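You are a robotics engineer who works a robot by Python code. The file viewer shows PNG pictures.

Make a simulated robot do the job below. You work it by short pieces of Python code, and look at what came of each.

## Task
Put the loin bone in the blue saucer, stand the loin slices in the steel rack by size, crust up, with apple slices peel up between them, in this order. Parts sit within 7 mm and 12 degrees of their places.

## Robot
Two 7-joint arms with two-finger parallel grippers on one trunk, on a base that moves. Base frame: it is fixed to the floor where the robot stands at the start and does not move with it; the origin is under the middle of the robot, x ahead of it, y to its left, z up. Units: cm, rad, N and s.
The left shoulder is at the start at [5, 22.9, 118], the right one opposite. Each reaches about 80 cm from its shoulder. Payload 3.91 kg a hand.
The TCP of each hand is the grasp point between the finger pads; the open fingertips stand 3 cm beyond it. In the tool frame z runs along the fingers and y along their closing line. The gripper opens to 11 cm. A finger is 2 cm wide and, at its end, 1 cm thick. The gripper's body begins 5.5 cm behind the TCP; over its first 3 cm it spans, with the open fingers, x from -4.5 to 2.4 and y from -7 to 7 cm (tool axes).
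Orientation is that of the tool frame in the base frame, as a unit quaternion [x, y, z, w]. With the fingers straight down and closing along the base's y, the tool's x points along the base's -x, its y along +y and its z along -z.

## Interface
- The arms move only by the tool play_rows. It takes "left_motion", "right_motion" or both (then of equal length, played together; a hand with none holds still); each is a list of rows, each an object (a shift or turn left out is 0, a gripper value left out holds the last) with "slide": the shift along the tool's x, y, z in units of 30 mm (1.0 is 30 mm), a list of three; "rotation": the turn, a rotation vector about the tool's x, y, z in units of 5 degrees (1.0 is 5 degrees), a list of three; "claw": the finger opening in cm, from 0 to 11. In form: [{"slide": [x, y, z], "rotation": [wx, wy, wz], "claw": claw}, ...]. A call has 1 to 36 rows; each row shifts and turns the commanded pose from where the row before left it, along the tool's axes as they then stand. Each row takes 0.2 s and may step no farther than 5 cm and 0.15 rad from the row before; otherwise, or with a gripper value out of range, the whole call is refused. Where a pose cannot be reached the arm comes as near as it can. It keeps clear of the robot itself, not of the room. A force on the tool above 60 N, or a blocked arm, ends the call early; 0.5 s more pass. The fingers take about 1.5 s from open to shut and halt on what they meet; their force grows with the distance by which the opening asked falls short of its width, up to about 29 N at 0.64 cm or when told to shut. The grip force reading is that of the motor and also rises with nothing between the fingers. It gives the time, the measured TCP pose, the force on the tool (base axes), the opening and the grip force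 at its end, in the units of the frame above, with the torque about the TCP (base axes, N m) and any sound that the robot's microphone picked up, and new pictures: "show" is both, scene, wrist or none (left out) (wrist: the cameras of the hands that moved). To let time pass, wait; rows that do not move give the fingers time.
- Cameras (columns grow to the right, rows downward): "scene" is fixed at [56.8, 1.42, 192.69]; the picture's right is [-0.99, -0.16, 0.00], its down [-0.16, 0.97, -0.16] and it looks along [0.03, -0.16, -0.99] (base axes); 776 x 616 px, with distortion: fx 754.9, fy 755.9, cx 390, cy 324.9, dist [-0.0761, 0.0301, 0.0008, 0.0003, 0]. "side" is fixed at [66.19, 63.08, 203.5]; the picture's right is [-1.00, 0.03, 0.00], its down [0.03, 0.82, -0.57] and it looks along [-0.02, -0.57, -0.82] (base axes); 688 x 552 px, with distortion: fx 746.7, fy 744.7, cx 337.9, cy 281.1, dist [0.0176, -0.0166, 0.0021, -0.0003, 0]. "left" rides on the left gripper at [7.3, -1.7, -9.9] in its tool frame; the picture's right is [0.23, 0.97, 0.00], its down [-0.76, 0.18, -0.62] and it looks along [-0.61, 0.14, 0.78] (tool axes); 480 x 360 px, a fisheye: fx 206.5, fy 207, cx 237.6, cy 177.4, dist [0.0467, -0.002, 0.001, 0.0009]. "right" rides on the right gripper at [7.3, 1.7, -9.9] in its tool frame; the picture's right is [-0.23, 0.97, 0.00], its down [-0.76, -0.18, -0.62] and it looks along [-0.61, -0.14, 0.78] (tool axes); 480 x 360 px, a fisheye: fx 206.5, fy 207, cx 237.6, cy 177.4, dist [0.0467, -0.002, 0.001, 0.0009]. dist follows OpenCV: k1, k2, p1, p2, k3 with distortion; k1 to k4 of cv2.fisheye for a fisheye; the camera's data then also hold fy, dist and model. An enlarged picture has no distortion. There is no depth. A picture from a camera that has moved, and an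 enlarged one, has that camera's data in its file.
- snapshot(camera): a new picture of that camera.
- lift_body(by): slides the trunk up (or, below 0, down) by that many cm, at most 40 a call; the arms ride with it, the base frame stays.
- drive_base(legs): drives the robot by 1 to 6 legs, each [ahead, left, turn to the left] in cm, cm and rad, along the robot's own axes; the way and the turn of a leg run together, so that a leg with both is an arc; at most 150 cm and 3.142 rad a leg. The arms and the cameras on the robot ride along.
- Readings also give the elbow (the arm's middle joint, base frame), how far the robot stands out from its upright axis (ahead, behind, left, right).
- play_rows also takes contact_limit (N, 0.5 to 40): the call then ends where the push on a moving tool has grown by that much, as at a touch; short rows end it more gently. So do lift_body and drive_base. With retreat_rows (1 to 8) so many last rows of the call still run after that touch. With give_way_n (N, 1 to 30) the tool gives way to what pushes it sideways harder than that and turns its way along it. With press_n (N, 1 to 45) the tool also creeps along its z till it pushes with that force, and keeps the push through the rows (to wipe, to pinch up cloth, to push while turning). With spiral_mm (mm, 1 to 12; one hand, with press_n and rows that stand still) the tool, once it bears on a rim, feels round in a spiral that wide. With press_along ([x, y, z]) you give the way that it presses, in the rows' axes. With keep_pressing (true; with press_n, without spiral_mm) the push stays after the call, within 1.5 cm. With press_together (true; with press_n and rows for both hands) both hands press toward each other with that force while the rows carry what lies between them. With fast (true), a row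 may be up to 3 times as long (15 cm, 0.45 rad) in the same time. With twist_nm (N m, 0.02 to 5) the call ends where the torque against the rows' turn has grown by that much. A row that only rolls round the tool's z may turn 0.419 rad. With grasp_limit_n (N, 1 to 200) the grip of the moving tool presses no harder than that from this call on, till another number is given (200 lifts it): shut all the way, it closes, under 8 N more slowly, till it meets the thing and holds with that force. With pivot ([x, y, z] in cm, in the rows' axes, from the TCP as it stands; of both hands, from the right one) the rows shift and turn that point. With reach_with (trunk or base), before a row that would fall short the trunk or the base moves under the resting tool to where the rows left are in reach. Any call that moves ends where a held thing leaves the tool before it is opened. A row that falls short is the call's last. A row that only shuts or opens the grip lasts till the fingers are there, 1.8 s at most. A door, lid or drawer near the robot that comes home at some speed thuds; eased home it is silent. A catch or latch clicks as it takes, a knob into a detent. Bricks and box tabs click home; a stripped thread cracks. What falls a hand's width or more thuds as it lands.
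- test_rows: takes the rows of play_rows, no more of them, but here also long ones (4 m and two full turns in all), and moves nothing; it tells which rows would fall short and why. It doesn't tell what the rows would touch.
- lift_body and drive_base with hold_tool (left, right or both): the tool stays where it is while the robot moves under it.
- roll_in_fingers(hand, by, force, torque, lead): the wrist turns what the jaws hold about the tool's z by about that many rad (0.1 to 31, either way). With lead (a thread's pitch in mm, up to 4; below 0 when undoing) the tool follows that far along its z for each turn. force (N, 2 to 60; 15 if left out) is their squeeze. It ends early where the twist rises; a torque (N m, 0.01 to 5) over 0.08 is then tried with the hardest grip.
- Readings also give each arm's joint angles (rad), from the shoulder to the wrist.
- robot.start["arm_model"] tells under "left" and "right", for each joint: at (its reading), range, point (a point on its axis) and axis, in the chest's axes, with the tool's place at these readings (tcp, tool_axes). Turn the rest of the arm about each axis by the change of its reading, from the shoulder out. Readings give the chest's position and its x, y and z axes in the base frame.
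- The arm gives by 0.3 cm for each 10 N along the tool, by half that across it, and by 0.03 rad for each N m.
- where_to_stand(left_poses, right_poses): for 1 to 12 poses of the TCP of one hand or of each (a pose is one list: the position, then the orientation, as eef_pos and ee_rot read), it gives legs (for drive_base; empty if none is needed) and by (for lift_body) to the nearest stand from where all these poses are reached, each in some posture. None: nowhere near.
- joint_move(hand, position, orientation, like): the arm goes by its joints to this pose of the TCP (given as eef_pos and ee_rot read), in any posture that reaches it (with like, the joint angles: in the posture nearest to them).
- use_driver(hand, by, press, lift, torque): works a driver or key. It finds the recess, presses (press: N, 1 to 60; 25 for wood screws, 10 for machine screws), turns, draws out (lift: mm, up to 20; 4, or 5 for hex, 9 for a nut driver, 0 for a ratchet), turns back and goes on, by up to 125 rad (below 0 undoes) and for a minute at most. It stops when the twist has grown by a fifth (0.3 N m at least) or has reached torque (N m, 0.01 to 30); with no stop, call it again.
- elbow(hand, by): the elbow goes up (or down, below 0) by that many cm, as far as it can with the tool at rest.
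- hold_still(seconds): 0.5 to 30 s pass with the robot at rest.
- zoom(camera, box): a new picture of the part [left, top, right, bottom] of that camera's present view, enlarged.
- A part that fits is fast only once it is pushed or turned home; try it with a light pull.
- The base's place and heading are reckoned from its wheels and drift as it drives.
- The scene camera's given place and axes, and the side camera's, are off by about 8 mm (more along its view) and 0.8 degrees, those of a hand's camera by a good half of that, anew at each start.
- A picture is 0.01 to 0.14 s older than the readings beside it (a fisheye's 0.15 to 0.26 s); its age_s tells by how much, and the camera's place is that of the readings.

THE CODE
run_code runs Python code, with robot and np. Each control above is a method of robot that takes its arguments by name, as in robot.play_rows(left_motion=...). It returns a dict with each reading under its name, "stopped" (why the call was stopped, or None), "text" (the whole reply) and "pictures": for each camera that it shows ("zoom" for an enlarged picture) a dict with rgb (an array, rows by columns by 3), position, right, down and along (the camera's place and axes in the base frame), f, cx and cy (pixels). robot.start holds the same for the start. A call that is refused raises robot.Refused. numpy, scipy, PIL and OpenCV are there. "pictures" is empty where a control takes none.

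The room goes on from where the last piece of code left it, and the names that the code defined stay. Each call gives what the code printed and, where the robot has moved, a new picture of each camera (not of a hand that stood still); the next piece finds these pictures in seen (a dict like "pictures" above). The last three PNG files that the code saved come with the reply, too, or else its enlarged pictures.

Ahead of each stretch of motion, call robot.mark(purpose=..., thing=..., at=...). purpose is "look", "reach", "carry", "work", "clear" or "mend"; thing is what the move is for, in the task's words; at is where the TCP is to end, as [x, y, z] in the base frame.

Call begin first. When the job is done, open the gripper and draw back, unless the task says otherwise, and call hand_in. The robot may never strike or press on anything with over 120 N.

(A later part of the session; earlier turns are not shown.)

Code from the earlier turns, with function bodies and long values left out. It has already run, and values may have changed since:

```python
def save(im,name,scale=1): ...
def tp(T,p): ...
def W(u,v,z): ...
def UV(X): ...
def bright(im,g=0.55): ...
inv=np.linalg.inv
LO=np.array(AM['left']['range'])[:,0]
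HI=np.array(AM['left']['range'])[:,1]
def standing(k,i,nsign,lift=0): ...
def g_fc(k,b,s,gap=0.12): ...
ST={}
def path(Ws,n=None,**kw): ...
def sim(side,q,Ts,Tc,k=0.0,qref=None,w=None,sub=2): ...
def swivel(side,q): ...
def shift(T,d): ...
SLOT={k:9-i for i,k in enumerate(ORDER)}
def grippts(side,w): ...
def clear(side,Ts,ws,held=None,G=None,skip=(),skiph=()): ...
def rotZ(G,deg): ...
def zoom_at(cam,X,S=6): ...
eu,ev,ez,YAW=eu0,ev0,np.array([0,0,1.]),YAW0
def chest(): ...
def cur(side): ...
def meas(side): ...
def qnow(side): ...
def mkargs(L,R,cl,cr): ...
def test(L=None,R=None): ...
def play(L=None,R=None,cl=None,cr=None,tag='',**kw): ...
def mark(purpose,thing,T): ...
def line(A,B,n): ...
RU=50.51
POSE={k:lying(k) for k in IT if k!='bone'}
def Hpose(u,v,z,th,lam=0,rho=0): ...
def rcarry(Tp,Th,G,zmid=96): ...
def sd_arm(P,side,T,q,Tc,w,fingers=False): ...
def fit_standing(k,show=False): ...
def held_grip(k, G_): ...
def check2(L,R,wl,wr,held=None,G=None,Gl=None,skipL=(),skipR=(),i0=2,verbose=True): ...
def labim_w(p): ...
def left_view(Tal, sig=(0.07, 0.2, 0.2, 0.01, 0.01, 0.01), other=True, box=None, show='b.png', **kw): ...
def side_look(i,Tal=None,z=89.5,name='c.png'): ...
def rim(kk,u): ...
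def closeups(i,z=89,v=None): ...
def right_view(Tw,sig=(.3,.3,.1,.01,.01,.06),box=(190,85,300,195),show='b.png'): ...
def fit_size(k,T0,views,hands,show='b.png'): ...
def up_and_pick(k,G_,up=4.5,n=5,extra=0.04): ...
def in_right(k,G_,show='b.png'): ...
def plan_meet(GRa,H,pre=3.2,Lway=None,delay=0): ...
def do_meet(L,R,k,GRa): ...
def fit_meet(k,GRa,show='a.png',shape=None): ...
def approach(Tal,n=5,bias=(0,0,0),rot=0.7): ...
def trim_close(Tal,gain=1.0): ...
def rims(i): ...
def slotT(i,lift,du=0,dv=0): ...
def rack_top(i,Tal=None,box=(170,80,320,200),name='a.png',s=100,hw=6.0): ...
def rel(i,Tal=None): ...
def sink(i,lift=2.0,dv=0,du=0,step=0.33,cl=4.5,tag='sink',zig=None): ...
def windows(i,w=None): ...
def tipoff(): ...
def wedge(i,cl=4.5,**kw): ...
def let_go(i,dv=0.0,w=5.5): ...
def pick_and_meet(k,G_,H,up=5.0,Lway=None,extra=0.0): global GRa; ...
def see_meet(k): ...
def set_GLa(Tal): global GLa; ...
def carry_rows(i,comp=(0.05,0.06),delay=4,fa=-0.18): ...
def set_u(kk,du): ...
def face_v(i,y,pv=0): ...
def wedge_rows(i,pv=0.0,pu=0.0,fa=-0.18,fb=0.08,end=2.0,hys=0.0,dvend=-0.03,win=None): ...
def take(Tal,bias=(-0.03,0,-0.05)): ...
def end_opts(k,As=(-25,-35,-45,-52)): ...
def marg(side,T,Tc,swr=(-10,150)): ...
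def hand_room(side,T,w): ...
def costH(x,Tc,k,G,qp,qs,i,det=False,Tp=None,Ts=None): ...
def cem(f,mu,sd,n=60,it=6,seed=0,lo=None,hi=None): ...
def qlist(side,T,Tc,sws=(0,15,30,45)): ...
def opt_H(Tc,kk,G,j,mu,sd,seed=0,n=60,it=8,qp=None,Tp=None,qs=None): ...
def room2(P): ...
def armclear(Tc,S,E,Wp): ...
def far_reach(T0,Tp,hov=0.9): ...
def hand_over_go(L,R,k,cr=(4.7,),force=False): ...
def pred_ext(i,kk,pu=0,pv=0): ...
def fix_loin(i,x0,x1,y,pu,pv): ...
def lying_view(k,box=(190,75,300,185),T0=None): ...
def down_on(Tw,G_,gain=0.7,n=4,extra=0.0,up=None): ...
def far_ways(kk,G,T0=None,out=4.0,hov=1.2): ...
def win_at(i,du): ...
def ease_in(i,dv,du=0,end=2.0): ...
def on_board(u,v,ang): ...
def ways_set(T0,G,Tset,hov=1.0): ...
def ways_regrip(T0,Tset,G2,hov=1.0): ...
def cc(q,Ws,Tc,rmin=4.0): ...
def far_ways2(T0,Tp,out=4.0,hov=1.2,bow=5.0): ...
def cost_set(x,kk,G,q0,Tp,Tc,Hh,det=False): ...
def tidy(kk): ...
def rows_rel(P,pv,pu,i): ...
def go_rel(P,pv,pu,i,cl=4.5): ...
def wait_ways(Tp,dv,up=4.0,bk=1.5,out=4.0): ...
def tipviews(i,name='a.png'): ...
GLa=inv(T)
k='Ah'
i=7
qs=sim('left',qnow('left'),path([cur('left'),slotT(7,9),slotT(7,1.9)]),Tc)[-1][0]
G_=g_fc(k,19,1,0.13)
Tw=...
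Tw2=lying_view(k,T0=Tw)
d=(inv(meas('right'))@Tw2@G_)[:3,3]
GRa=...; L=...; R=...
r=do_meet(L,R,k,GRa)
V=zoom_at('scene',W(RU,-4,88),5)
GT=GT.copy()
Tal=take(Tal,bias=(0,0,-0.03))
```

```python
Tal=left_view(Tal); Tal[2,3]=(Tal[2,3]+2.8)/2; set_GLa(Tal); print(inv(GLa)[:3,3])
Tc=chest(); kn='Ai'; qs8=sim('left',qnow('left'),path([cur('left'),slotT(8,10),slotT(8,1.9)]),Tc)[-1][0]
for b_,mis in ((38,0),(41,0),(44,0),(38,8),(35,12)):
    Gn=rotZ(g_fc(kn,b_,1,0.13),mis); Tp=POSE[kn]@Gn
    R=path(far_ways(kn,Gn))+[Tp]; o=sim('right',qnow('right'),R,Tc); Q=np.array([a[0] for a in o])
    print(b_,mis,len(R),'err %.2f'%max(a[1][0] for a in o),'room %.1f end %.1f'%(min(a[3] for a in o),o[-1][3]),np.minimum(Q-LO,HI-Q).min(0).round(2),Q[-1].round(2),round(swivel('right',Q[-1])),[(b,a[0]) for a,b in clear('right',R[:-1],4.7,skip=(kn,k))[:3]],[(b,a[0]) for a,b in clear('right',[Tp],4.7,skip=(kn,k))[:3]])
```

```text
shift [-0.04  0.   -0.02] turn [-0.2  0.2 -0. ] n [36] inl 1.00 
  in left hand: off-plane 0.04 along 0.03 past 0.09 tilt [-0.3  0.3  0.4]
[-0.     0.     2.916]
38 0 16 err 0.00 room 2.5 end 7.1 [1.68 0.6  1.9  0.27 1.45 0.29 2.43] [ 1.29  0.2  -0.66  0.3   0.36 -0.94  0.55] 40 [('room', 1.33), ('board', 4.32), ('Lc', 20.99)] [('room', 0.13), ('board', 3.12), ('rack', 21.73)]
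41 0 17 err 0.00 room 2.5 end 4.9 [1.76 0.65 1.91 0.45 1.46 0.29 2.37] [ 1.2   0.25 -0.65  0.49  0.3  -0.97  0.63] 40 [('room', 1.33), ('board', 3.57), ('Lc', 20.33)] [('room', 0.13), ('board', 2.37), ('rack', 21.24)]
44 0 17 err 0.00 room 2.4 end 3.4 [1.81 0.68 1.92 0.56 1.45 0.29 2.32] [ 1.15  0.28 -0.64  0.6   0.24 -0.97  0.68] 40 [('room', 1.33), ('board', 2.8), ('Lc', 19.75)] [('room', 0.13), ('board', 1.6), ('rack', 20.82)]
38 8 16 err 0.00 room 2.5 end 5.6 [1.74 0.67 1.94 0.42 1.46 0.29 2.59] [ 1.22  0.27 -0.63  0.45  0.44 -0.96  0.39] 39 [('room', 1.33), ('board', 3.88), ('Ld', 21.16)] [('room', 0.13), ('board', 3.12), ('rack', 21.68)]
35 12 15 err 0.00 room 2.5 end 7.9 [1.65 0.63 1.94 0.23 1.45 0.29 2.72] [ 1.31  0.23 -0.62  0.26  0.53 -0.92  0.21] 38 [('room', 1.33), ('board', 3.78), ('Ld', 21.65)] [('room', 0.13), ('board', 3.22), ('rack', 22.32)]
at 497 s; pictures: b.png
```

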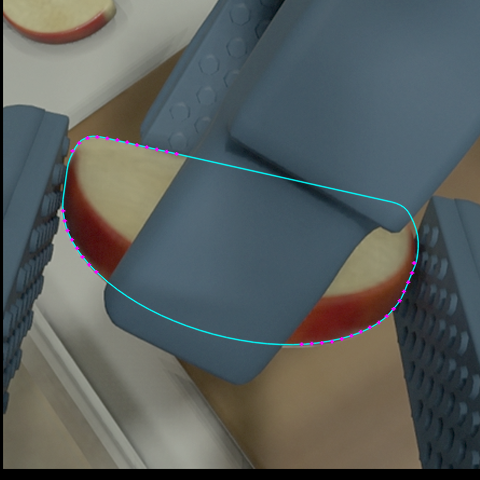

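```python
Gn=g_fc(kn,41,1,0.13); Tp=POSE[kn]@Gn
R=path(far_ways(kn,Gn)); o=sim('right',qnow('right'),R+[Tp],Tc); print([round(a[3],1) for a in o],[UV(a[2]).round(0).tolist() for a in o[::3]])
b=opt_H(Tc,kn,held_grip(kn,Gn),8,[74,0,104,35,45,10,33],[3,2,2,12,10,10,1],it=6,n=45,qp=o[-1][0],Tp=Tp,qs=qs8)
# loins beside slot 7
for kk in ('Lg','Ld','Li','Lc'):
    Tf=fit_standing(kk)
```

```text
[np.float64(2.5), np.float64(2.9), np.float64(3.4), np.float64(3.6), np.float64(3.4), np.float64(3.2), np.float64(3.1), np.float64(3.1), np.float64(3.0), np.float64(3.1), np.float64(3.3), np.float64(3.8), np.float64(4.5), np.float64(4.9), np.float64(5.1), np.float64(5.1), np.float64(4.9)] [[55.0, -28.0, 100.0], [55.0, -29.0, 101.0], [55.0, -29.0, 100.0], [55.0, -26.0, 101.0], [55.0, -19.0, 103.0], [55.0, -18.0, 103.0]]
Ai sw 34
  H [ 74.7   0.7 105.5  55.3  54.1  -2.4] tot 7.26 hg 1.1 hr 10.9 ag 3.5 | R c 2.2 m 0.25 room 3.7 n 10 [ 1.05  0.57 -0.12  1.4   1.32 -1.76  0.25] 22 | L c 1.0 m 0.25/0.33 room 11.8 n 10 [ 1.67 -0.15 -1.52  0.82 -1.28  0.74 -0.27] 90
Lg 63 103   centre off [-0.02  0.02  0.01] tilt [-0.  -0.2  0.3] bottom off u,v [-0.    0.02] above dividers -2.32
Ld 50 51   centre off [-0.12  0.06  0.07] tilt [-0.  0.  0.] bottom off u,v [-0.12  0.06] above dividers -2.26
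Li 47 50   centre off [-0.33  0.08 -0.04] tilt [-0.1 -0.3  0. ] bottom off u,v [-0.32  0.08] above dividers -2.37
Lc 50 55   centre off [ 0.03 -0.02 -0.08] tilt [-0.  -0.4 -0.2] bottom off u,v [ 0.05 -0.02] above dividers -2.41
at 497 s; pictures: 1230_zoom.png, 1231_zoom.png, 1232_zoom.png
```

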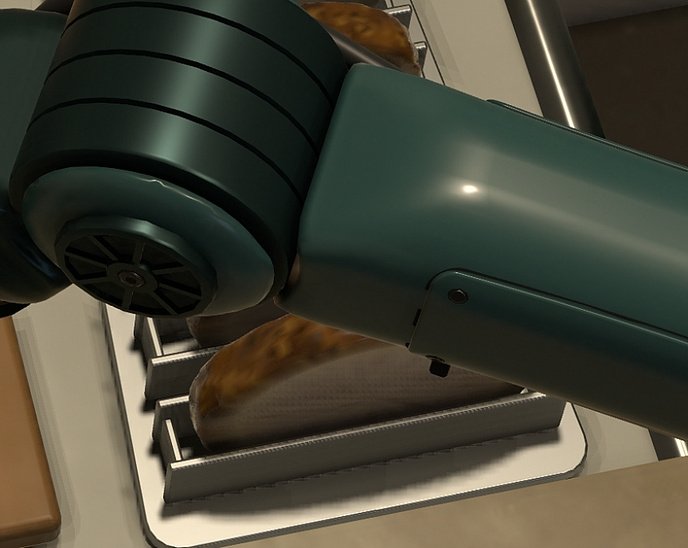

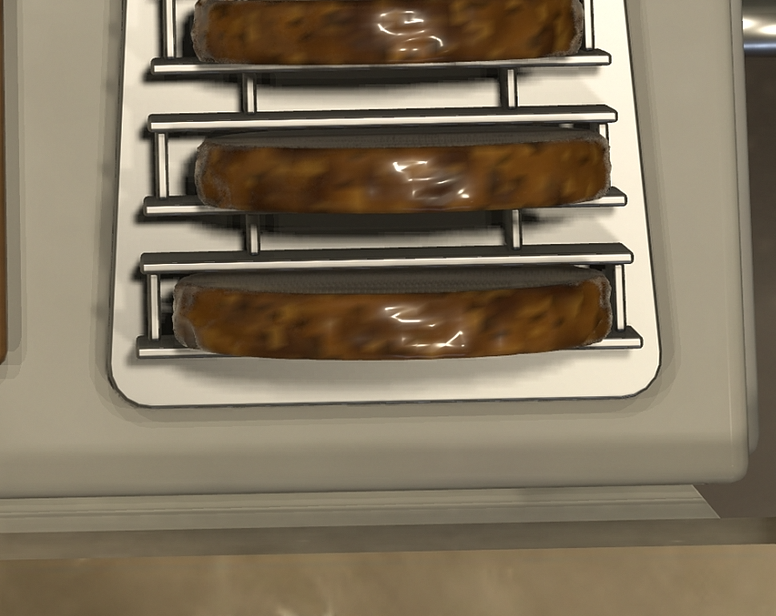

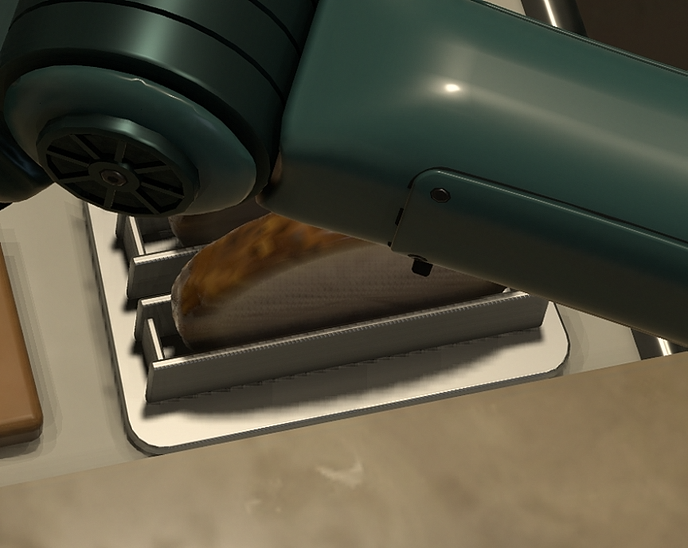

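```python
for kk,(du,dv) in dict(Lg=(-0.02,0.02),Ld=(-0.12,0.06),Li=(-0.33,0.08),Lc=(0.03,-0.02)).items(): POSE[kk]=shift(standing(kk,SLOT[kk],-1),eu*du+ev*dv)
print(windows(i,2.53))
R=path(far_ways(kn,Gn)); L=carry_rows(i,comp=(0.0,0.0),delay=5,fa=-0.08)
r=hand_over_go(L,R,k,cr=(4.7,))
if r is not None:
    Tal=left_view(inv(GLa)); print(Tal[:3,3].round(2),inv(GLa)[:3,3].round(2))
    rack_top(i); closeups(i,91)
```

```text
(np.float64(0.45), np.float64(-0.0), np.float64(6.77), np.float64(7.22))
   left n 21 step [2.71 0.12] err 0.0 lim j2 0.20 room 16.9 dq 0.08 sw 109 [ 1.82 -0.2  -1.76  1.37 -1.28  1.39 -0.58] [('held/Ld', 0.48, 17), ('held/Li', 0.54, 20), ('Li', 0.71, 18)]
   right n 16 step [2.82 0.12] err 0.0 lim j6 0.29 room 2.5 dq 0.18 sw 40 [ 1.21  0.26 -0.65  0.52  0.3  -1.01  0.62] [('Ai', 0.83, 20), ('room', 1.33, 15), ('board', 3.57, 20)]
   hands [14.4 16.4 17.4 17.6 17.6 17.6 17.6 17.6] min 0.7 arms 1.4 every row is in reach
  right open right at [ 74.23  -1.07 107.52] err [ 0.08 -0.41  0.16] [0.17 0.13 0.58] F [-0.2 -0.4  0. ] w 4.36 gf 0.1 q [ 1.01  0.53 -0.15  1.31  1.4  -1.7   0.13] sw 23
    t 497.7 stopped None chest z 112.92 []
  carry left at [50.7  -2.95 95.85] err [ 0.14 -0.08 -0.12] [-0.1   0.03  0.22] F [-0.3 -0.1  0.1] w 5.06 gf 5.8 q [ 1.83 -0.21 -1.77  1.35 -1.27  1.39 -0.58] sw 110
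  carry right at [92.92 -1.03 89.09] err [ 0.02 -0.25  0.14] [0.04 0.29 0.73] F [ 0.8 -0.4 -0.3] w 4.76 gf 0.1 q [ 1.22  0.26 -0.63  0.51  0.3  -1.    0.59] sw 39
    t 502.0 stopped None chest z 112.82 []
  shift [-0.06 -0.05  0.  ] turn [-0.2  0.7  0.3] n [78] inl 0.81 
  in left hand: off-plane 0.00 along -0.05 past 0.03 tilt [0.3 0.7 0.2]
[ 0.   -0.05  2.97] [-0.    0.    2.92]
  rel (du,dv,lift) [ 0.13 -0.17  6.93] tilt [-0.1  0.   0.2]
at 502 s; pictures: scene, right, left, side, b.png, a.png, c.png
```

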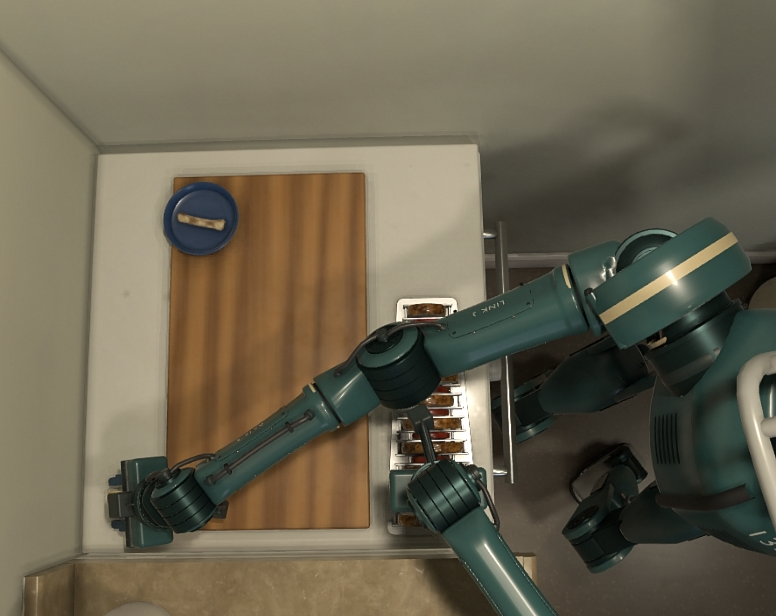

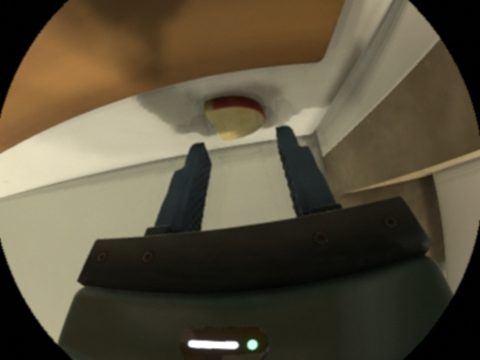

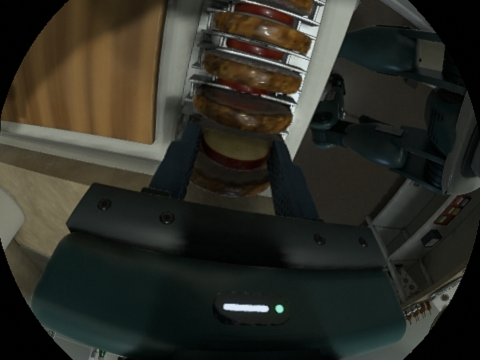

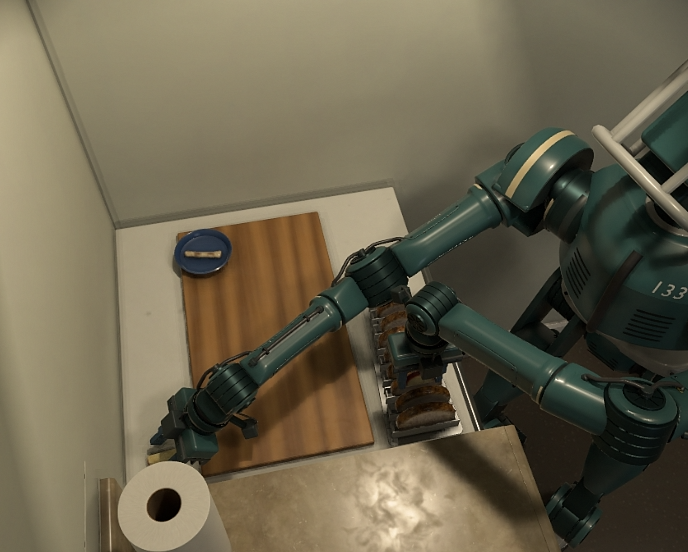

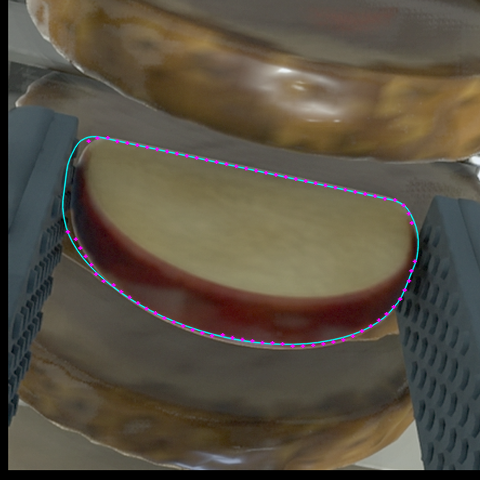

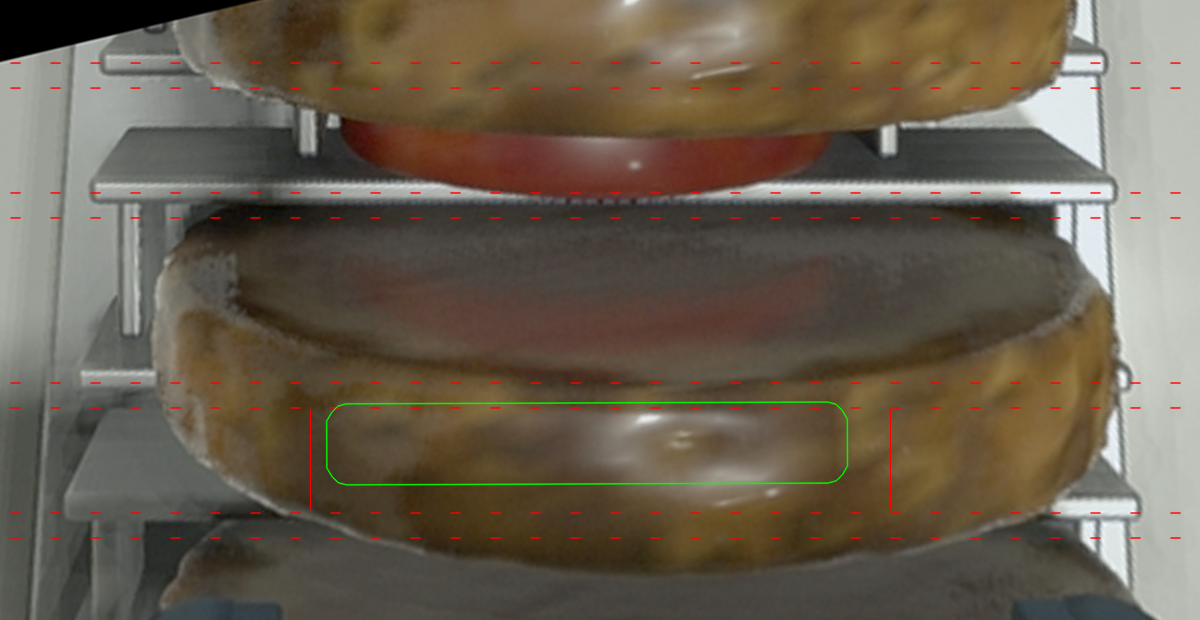

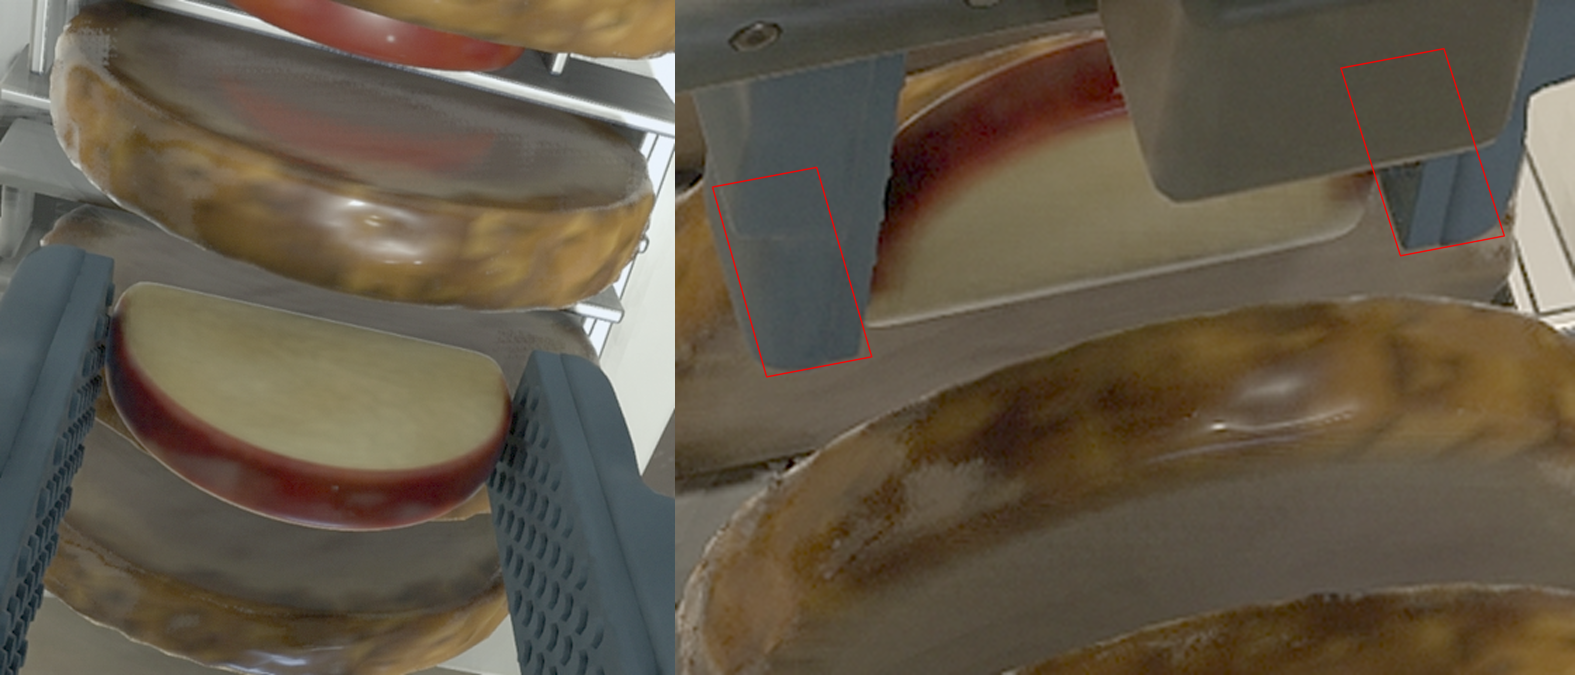

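```python
Tc=chest(); print('elbow',UV(np.array(ST['right_elbow'])))
for dz in (0,1,2,3,4,5):
    T=shift(cur('left'),-ez*dz); P=tp(T,grippts('left',5.06)); d=sd_arm(P,'right',cur('right'),qnow('right'),Tc,4.7); print(dz,round(d.min(),1),UV(P[d.argmin()]).round(1),robot.test_rows(**mkargs([T]*1 if dz else [cur('left')],None,None,None))['text'][:80] if dz<5 else '')
X=tp(meas('left'),[7.3,-1.7,-9.9])[0]
save(bright(zoom_at('scene',X-ev*3,5)['rgb'],0.55),'a.png'); save(bright(zoom_at('side',X-ev*3,5)['rgb'],0.55),'b.png')
```

```text
elbow [ 54.745 -16.307 103.9  ]
0 -1.5 [ 53.8 -12.5 105.2] every row is in reach
1 -1.7 [ 53.8 -12.5 104.2] every row is in reach
2 -1.7 [ 53.8 -12.5 103.2] left hand would fall short: row 1 (row 1: the arm would meet the other arm; shor
3 -1.6 [ 53.8 -12.5 102.2] left hand would fall short: row 1 (row 1: the arm would meet the other arm; shor
4 -1.6 [ 53.8 -12.5 104.6] left hand would fall short: row 1 (row 1: the arm would meet the other arm; shor
5 -1.7 [ 53.8 -12.5 103.6]
at 502 s; pictures: scene, side, a.png, b.png
```

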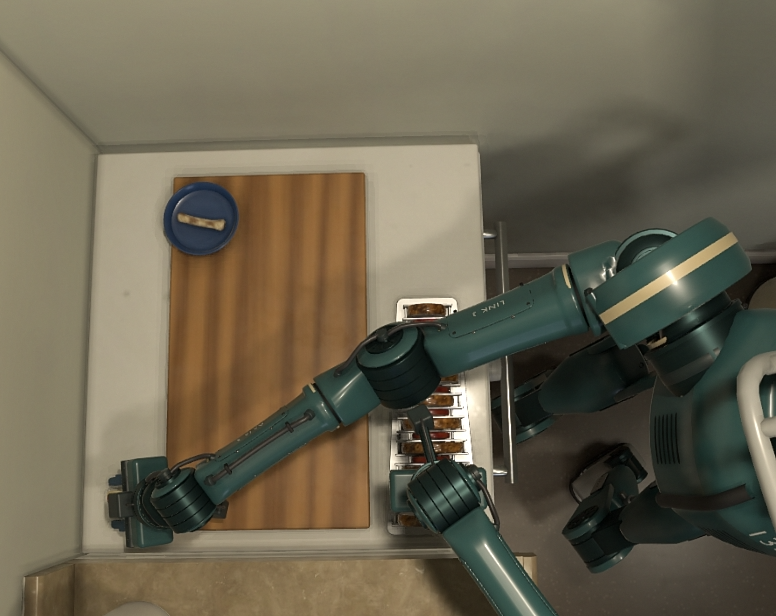

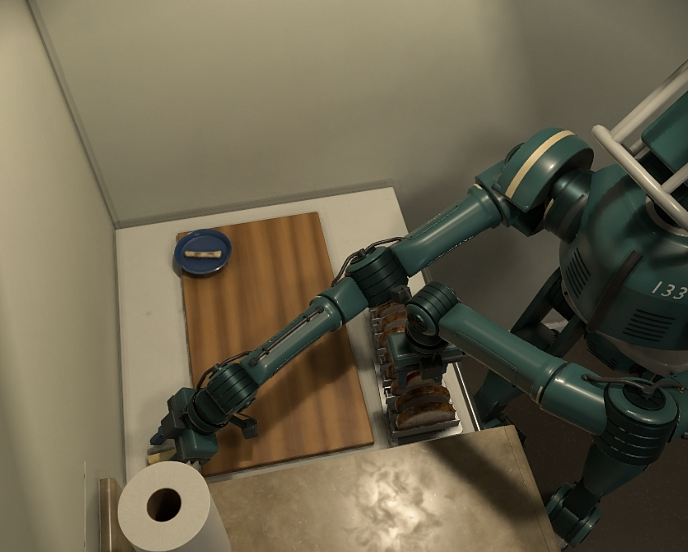

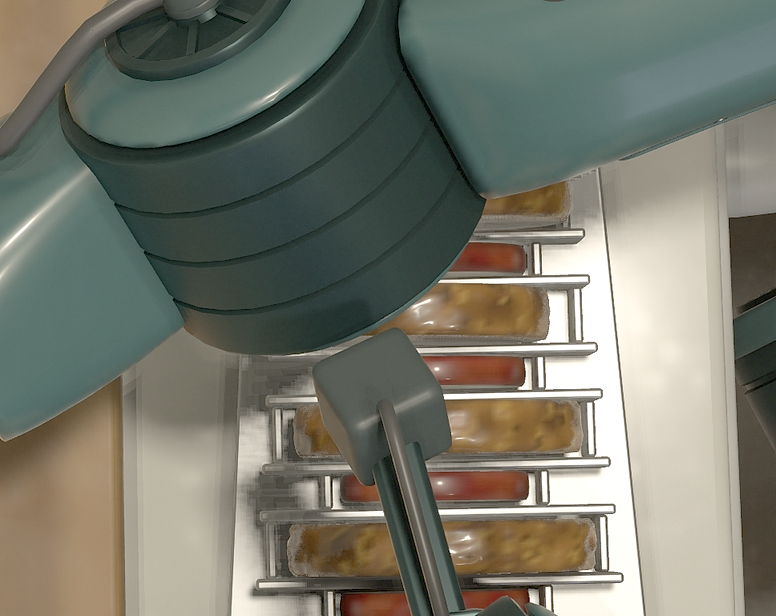

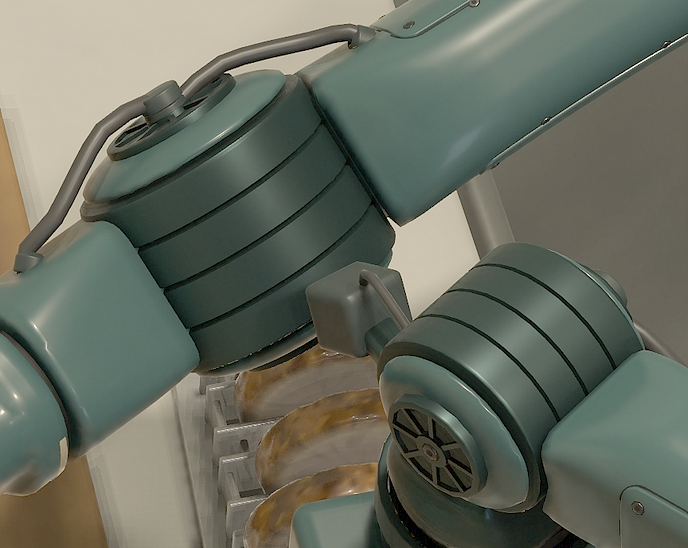

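```python
Tw=lying_view(kn); print(UV(Tw[:3,3]))
Tg=Tw@Gn; Rr=line(cur('right'),Tg,4); GR8=held_grip(kn,Gn)
o=sim('right',qnow('right'),Rr,Tc); qp=o[-1][0]
b=opt_H(Tc,kn,GR8,8,[74.7,0.5,105,52,52,0,33],[2,1.5,2,8,8,8,1],it=6,n=45,qp=qp,Tp=Tg,qs=qs8); H8=Hpose(*b[1][:6])
Rc=path(rcarry(Tg,H8@GR8,GR8)); allR=Rr+Rc; o=sim('right',qnow('right'),allR,Tc)
P=tp(cur('left'),grippts('left',5.06))
print([round(float(sd_arm(P,'right',T,a[0],Tc,3.5).min()),1) for T,a in zip(allR,o)]); print([UV(a[2]).round(1).tolist() for a in o]); print([round(float(a[3]),1) for a in o])
print(test(R=allR))
P=tp(shift(cur('left'),-ez*5),grippts('left',5.06)); print('at the bottom',sd_arm(P,'right',allR[-1],o[-1][0],Tc,3.5).min())
```

```text
shift [-0.04 -0.08 -0.03] turn [ 0.1  0.  -0.3] n [90] inl 1.00 
  seen-model [ 0.08 -0.03 -0.03]
[94.269 -1.669 85.073]
Ai sw 31
  H [ 76.1   1.  104.8  57.   59.    0.2] tot 7.45 hg 1.1 hr 9.8 ag 3.5 | R c 2.1 m 0.26 room 3.8 n 10 [ 1.09  0.56 -0.15  1.33  1.29 -1.75  0.1 ] 23 | L c 1.1 m 0.26/0.35 room 11.8 n 11 [ 1.64 -0.14 -1.56  0.87 -1.38  0.59 -0.17] 92
[-1.7, -1.9, -2.0, -2.1, -2.1, -1.0, 1.3, 3.4, 4.9, 5.8, 6.3, 6.6, 7.1, 7.5, 7.8, 7.9, 7.9]
[[54.8, -17.4, 103.4], [54.7, -17.2, 103.4], [54.7, -17.1, 103.5], [54.7, -16.9, 103.5], [54.7, -17.0, 103.5], [54.9, -17.9, 103.1], [55.1, -20.1, 102.2], [55.3, -22.2, 101.7], [55.5, -23.7, 101.7], [55.6, -24.7, 102.0], [55.9, -25.3, 102.5], [56.0, -25.7, 102.8], [55.9, -26.1, 102.5], [55.6, -26.4, 101.8], [55.4, -26.6, 101.2], [55.3, -26.6, 100.9], [55.2, -26.6, 100.8]]
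[5.1, 5.1, 5.1, 5.1, 5.1, 4.8, 4.2, 3.9, 4.0, 4.4, 5.0, 5.4, 5.1, 4.4, 3.8, 3.5, 3.4]
every row is in reach
at the bottom 7.226566607981704
at 502 s; pictures: scene, side, b.png
```

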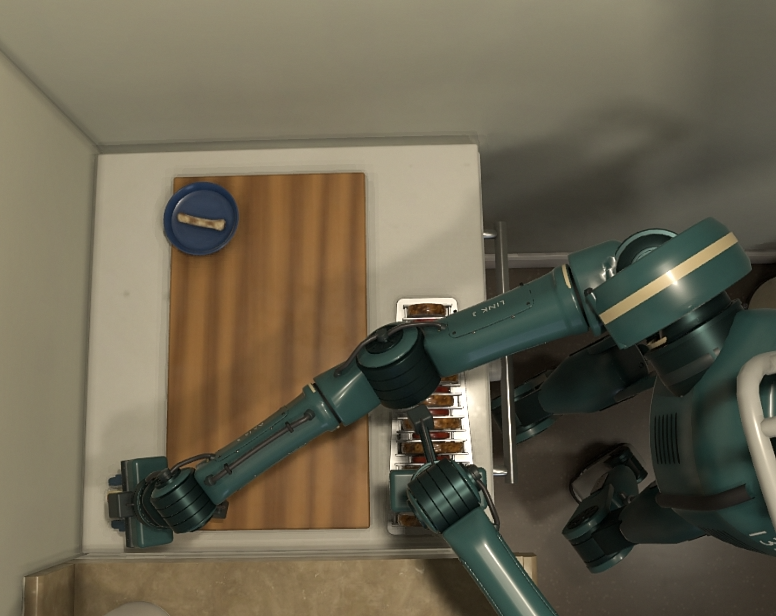

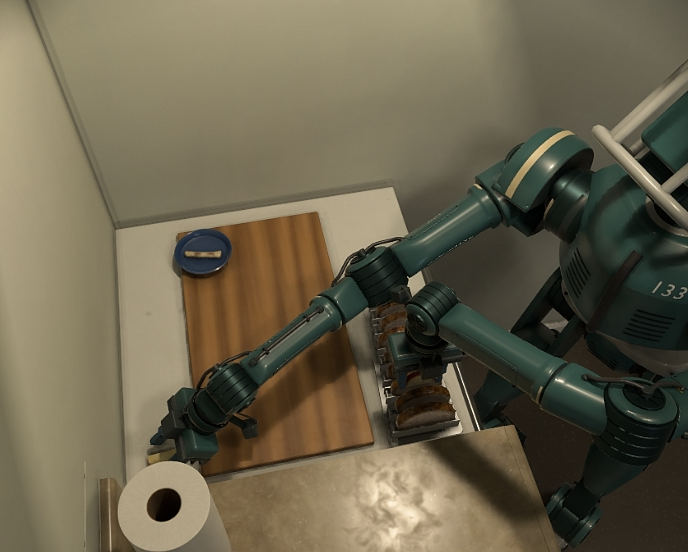

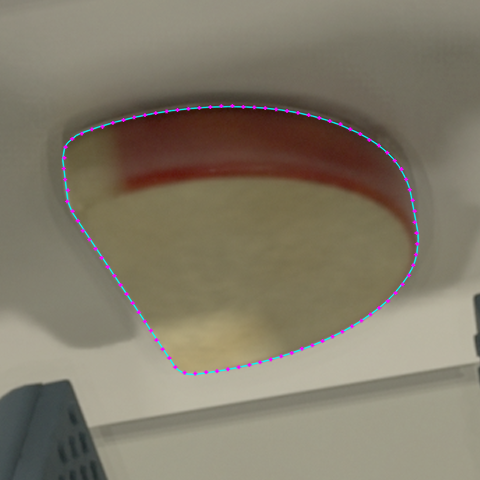

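```python
Gn=g_fc(kn,43,1,0.13); Tg=Tw@Gn; Rr=line(cur('right'),Tg,5)
o=sim('right',qnow('right'),Rr,Tc); P=tp(cur('left'),grippts('left',5.06))
g=[round(float(sd_arm(P,'right',T,a[0],Tc,3.5).min()),2) for T,a in zip(Rr,o)]; print(g,round(float(sd_arm(P,'right',cur('right'),qnow('right'),Tc,3.5).min()),2),[UV(a[2]).round(1).tolist() for a in o],[round(float(a[3]),1) for a in o]); print(test(R=Rr),[(b,a[0]) for a,b in clear('right',Rr,4.7)[:3]])
if min(g)>-1.6:
    r=down_on(Tw,Gn,n=5,extra=0.02)
    Tw2=lying_view(kn,T0=Tw); d=(inv(meas('right'))@Tw2@Gn)[:3,3]; print(d.round(2),UV(Tw2[:3,3]),UV((Tw2@Gn)[:3,3]-meas('right')[:3,3]),UV(np.array(ST['right_elbow'])),UV(ST['left_contact_force']))
```

```text
[-1.5, -1.34, -1.15, -0.99, -0.88] -1.47 [[54.8, -17.5, 103.3], [54.7, -17.6, 103.0], [54.7, -17.7, 102.7], [54.6, -17.8, 102.5], [54.6, -17.8, 102.4]] [4.9, 4.7, 4.4, 4.2, 4.1]
every row is in reach [('room', 0.1), ('Ai', 0.6), ('board', 1.85)]
  down right at [92.84 -0.87 87.68] err [-0.04 -0.24  0.08] [-0.1   0.24  0.6 ] F [ 0.1 -0.2  0.5] w 4.76 gf 0.0 q [ 1.18  0.26 -0.64  0.52  0.27 -0.96  0.64] sw 40
    t 503.6 stopped None chest z 112.82 []
  off grasp (tool) [ 0.04 -0.06 -0.04] z -0.00
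  shift [ 0.01  0.07 -0.03] turn [ 0.   0.  -0.3] n [90] inl 0.98 
  seen-model [-0.07  0.01 -0.03]
[0.03 0.08 0.02] [94.201 -1.661 85.04 ] [-0.013  0.076 -0.03 ] [ 54.857 -16.722 102.68 ] [ 0.014 -0.51   0.1  ]
at 504 s; pictures: scene, right, side, b.png
```

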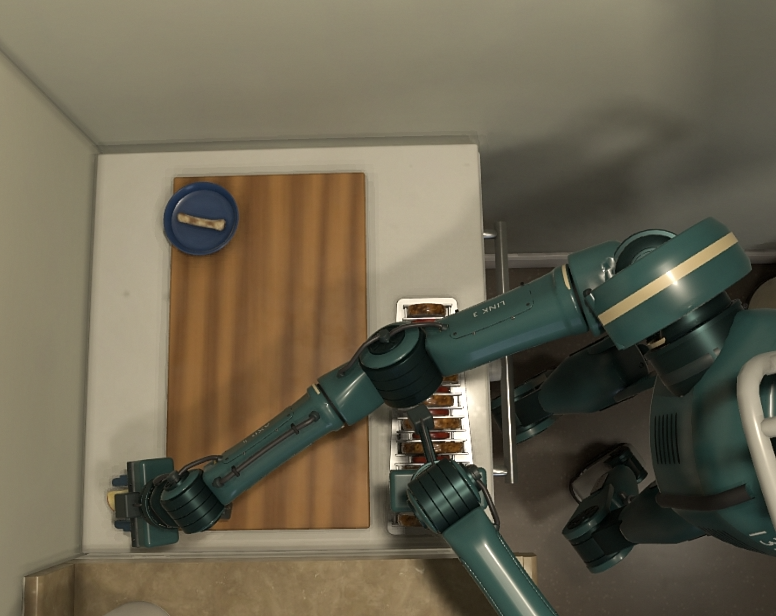

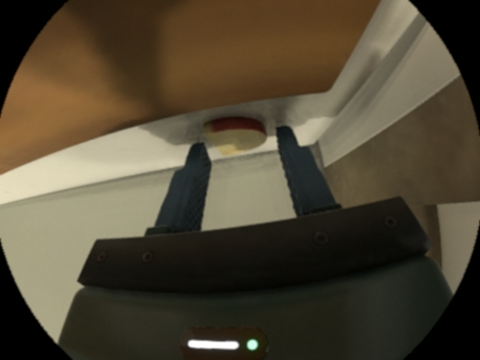

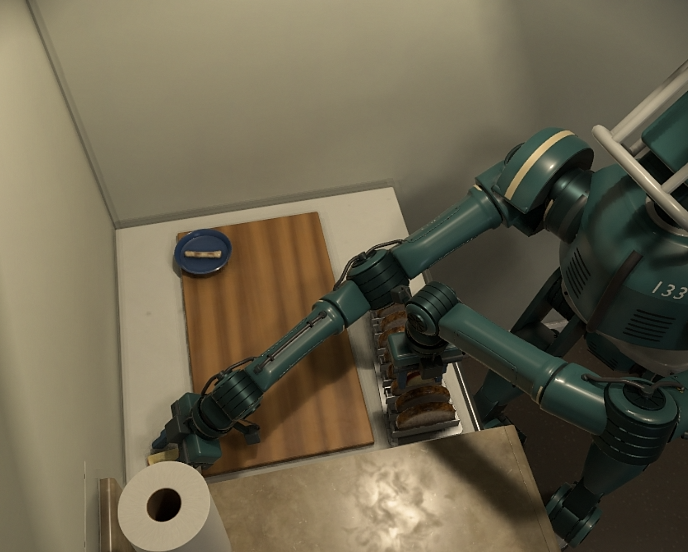

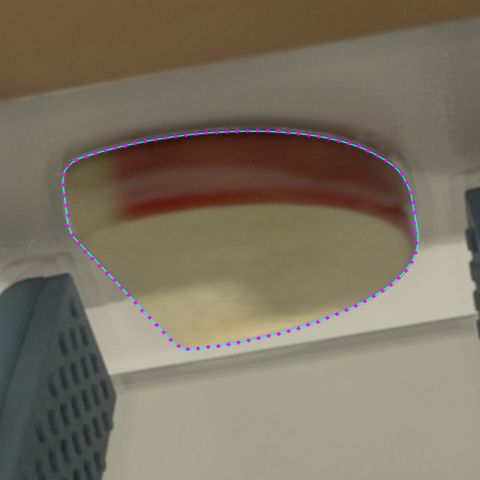

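```python
T=cur('right'); r=play(R=[T]*3,cr=[0],grasp_limit_n=7,tag='close')
GR8=held_grip(kn,Gn); Tc=chest()
b=opt_H(Tc,kn,GR8,8,[75,0.5,105,54,54,0,33],[2,1.5,2,8,8,8,1],it=7,n=50,qp=qnow('right'),Tp=cur('right'),qs=qs8); H8=Hpose(*b[1][:6])
R=path(rcarry(cur('right'),H8@GR8,GR8)); o=sim('right',qnow('right'),R,Tc); P=tp(cur('left'),grippts('left',5.06))
print([round(float(sd_arm(P,'right',T,a[0],Tc,3.5).min()),1) for T,a in zip(R,o)])
print(check2(None,R,5.06,3.45,held=kn,G=GR8))
```

```text
close right at [92.83 -0.87 87.67] err [-0.04 -0.23  0.07] [-0.1   0.24  0.6 ] F [-1.   0.5  0.7] w 3.38 gf 7.0 q [ 1.18  0.26 -0.64  0.52  0.27 -0.96  0.64] sw 40
    t 505.5 stopped None chest z 112.82 []
Ai sw 33
  H [ 73.9   0.9 106.6  55.4  53.7  -1.2] tot 7.39 hg 1.1 hr 11.4 ag 3.5 | R c 2.5 m 0.26 room 3.1 n 10 [ 1.03  0.57 -0.09  1.46  1.33 -1.75  0.28] 21 | L c 1.0 m 0.27/0.36 room 11.8 n 10 [ 1.7  -0.12 -1.54  0.9  -1.31  0.74 -0.19] 93
[-1.1, -0.2, 1.8, 3.9, 5.4, 6.2, 6.7, 7.0, 7.3, 7.7, 8.2, 8.6, 8.6, 8.6]
   right n 14 step [3.5  0.12] err 0.0 lim j6 0.33 room 2.3 dq 0.17 sw 22 [ 1.01  0.51 -0.14  1.44  1.28 -1.68  0.26] [('room', 2.79, 2), ('held/board', 2.92, 2), ('held/room', 3.25, 2)]
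   hands [13.8 13.3 12.1 11.1 10.5  9.7  9.3  9.2] min 9.2 arms 1.9 every row is in reach
True
at 506 s; pictures: scene, right, side
```

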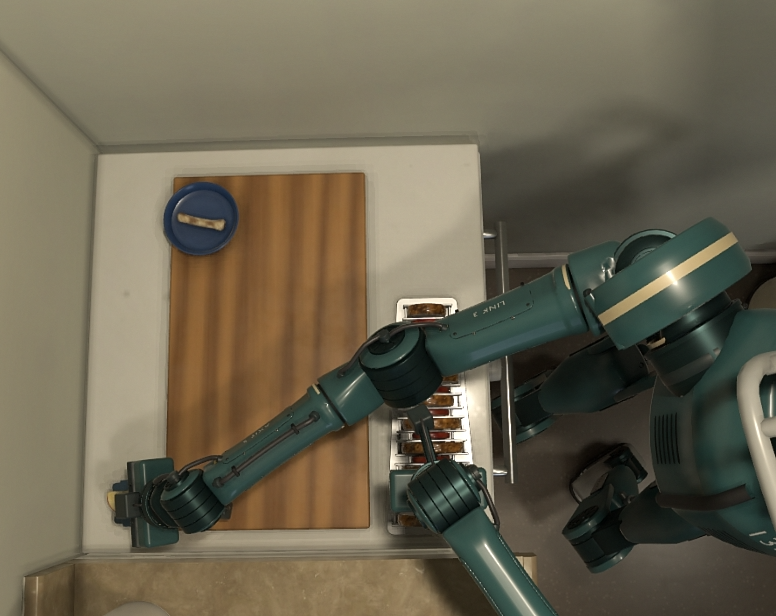

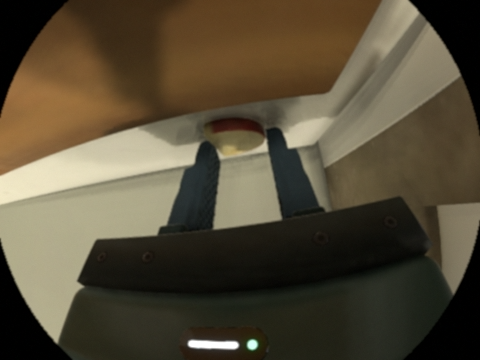

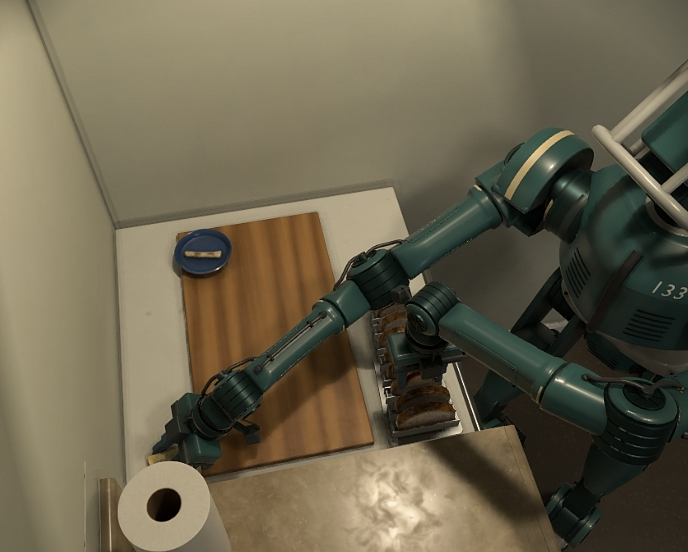

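```python
best=None
for x in ([76.1,1,104.8,57,59,0.2],[75.5,1,105.8,57,57,-1],[76.5,1,105.5,58,60,-1],[75,1,106,56,55,-1]):
    c=costH(x,Tc,kn,GR8,qnow('right'),qs8,8,True,Tp=cur('right')); Hx=Hpose(*x); R=path(rcarry(cur('right'),Hx@GR8,GR8)); o=sim('right',qnow('right'),R,Tc); rm=min(a[3] for a in o); print('   room',rm)
    sc=c+0.8*max(0,3.5-rm)
    if best is None or sc<best[0]: best=(sc,x)
H8=Hpose(*best[1]); R=path(rcarry(cur('right'),H8@GR8,GR8)); print(best)
if check2(None,R,5.06,3.45,held=kn,G=GR8):
    mark('carry','apple slice',R[-1]); r=play(R=R+[R[-1]]*2,tag='to meet')
    rack_top(i); closeups(i,91)
    print(test(L=[shift(cur('left'),-ez*2.5),shift(cur('left'),-ez*5)]))
```

```text
H [ 76.1   1.  104.8  57.   59.    0.2] tot 7.75 hg 1.1 hr 9.8 ag 3.5 | R c 2.4 m 0.30 room 3.2 n 10 [ 1.06  0.58 -0.16  1.38  1.31 -1.71  0.12] 24 | L c 1.1 m 0.26/0.35 room 11.8 n 11 [ 1.64 -0.14 -1.56  0.86 -1.38  0.59 -0.17] 91
   room 2.9691272899598253
  H [ 75.5   1.  105.8  57.   57.   -1. ] tot 7.65 hg 1.1 hr 10.2 ag 3.5 | R c 2.4 m 0.27 room 3.2 n 10 [ 1.07  0.57 -0.14  1.39  1.31 -1.73  0.18] 23 | L c 1.1 m 0.26/0.35 room 11.8 n 11 [ 1.66 -0.14 -1.54  0.86 -1.34  0.66 -0.2 ] 91
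   room 3.1046979478853256
  H [ 76.5   1.  105.5  58.   60.   -1. ] tot 7.74 hg 1.1 hr 9.5 ag 3.5 | R c 2.3 m 0.28 room 3.3 n 10 [ 1.09  0.57 -0.17  1.35  1.29 -1.73  0.11] 24 | L c 1.1 m 0.25/0.34 room 11.8 n 11 [ 1.64 -0.15 -1.54  0.83 -1.35  0.6  -0.21] 90
   room 3.3590740239897467
  H [ 75   1 106  56  55  -1] tot 7.62 hg 1.1 hr 10.5 ag 3.5 | R c 2.5 m 0.27 room 3.2 n 10 [ 1.05  0.57 -0.12  1.41  1.32 -1.73  0.22] 22 | L c 1.0 m 0.26/0.34 room 11.7 n 11 [ 1.68 -0.14 -1.54  0.84 -1.31  0.71 -0.22] 92
   room 2.697400432962535
(np.float64(7.8485371550612), [76.5, 1, 105.5, 58, 60, -1])
   right n 13 step [3.63 0.12] err 0.0 lim j6 0.35 room 3.4 dq 0.17 sw 25 [ 1.07  0.52 -0.2   1.33  1.25 -1.66  0.1 ] [('room', 3.09, 2), ('held/board', 3.17, 2), ('held/room', 3.61, 2)]
   hands [14.4 14.3 13.8 13.  12.6 12.2 11.9 11.9] min 11.9 arms 1.9 every row is in reach
  to meet right at [ 76.3   -0.68 108.38] err [ 0.1  -0.33  0.13] [0.18 0.15 0.35] F [0.5 0.7 0.1] w 3.34 gf 6.7 q [ 1.07  0.54 -0.22  1.32  1.27 -1.65  0.09] sw 26
    t 508.6 stopped None chest z 112.94 []
  rel (du,dv,lift) [ 0.14 -0.13  6.95] tilt [-0.1  0.   0.2]
every row is in reach
at 509 s; pictures: scene, right, side, a.png, c.png
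```

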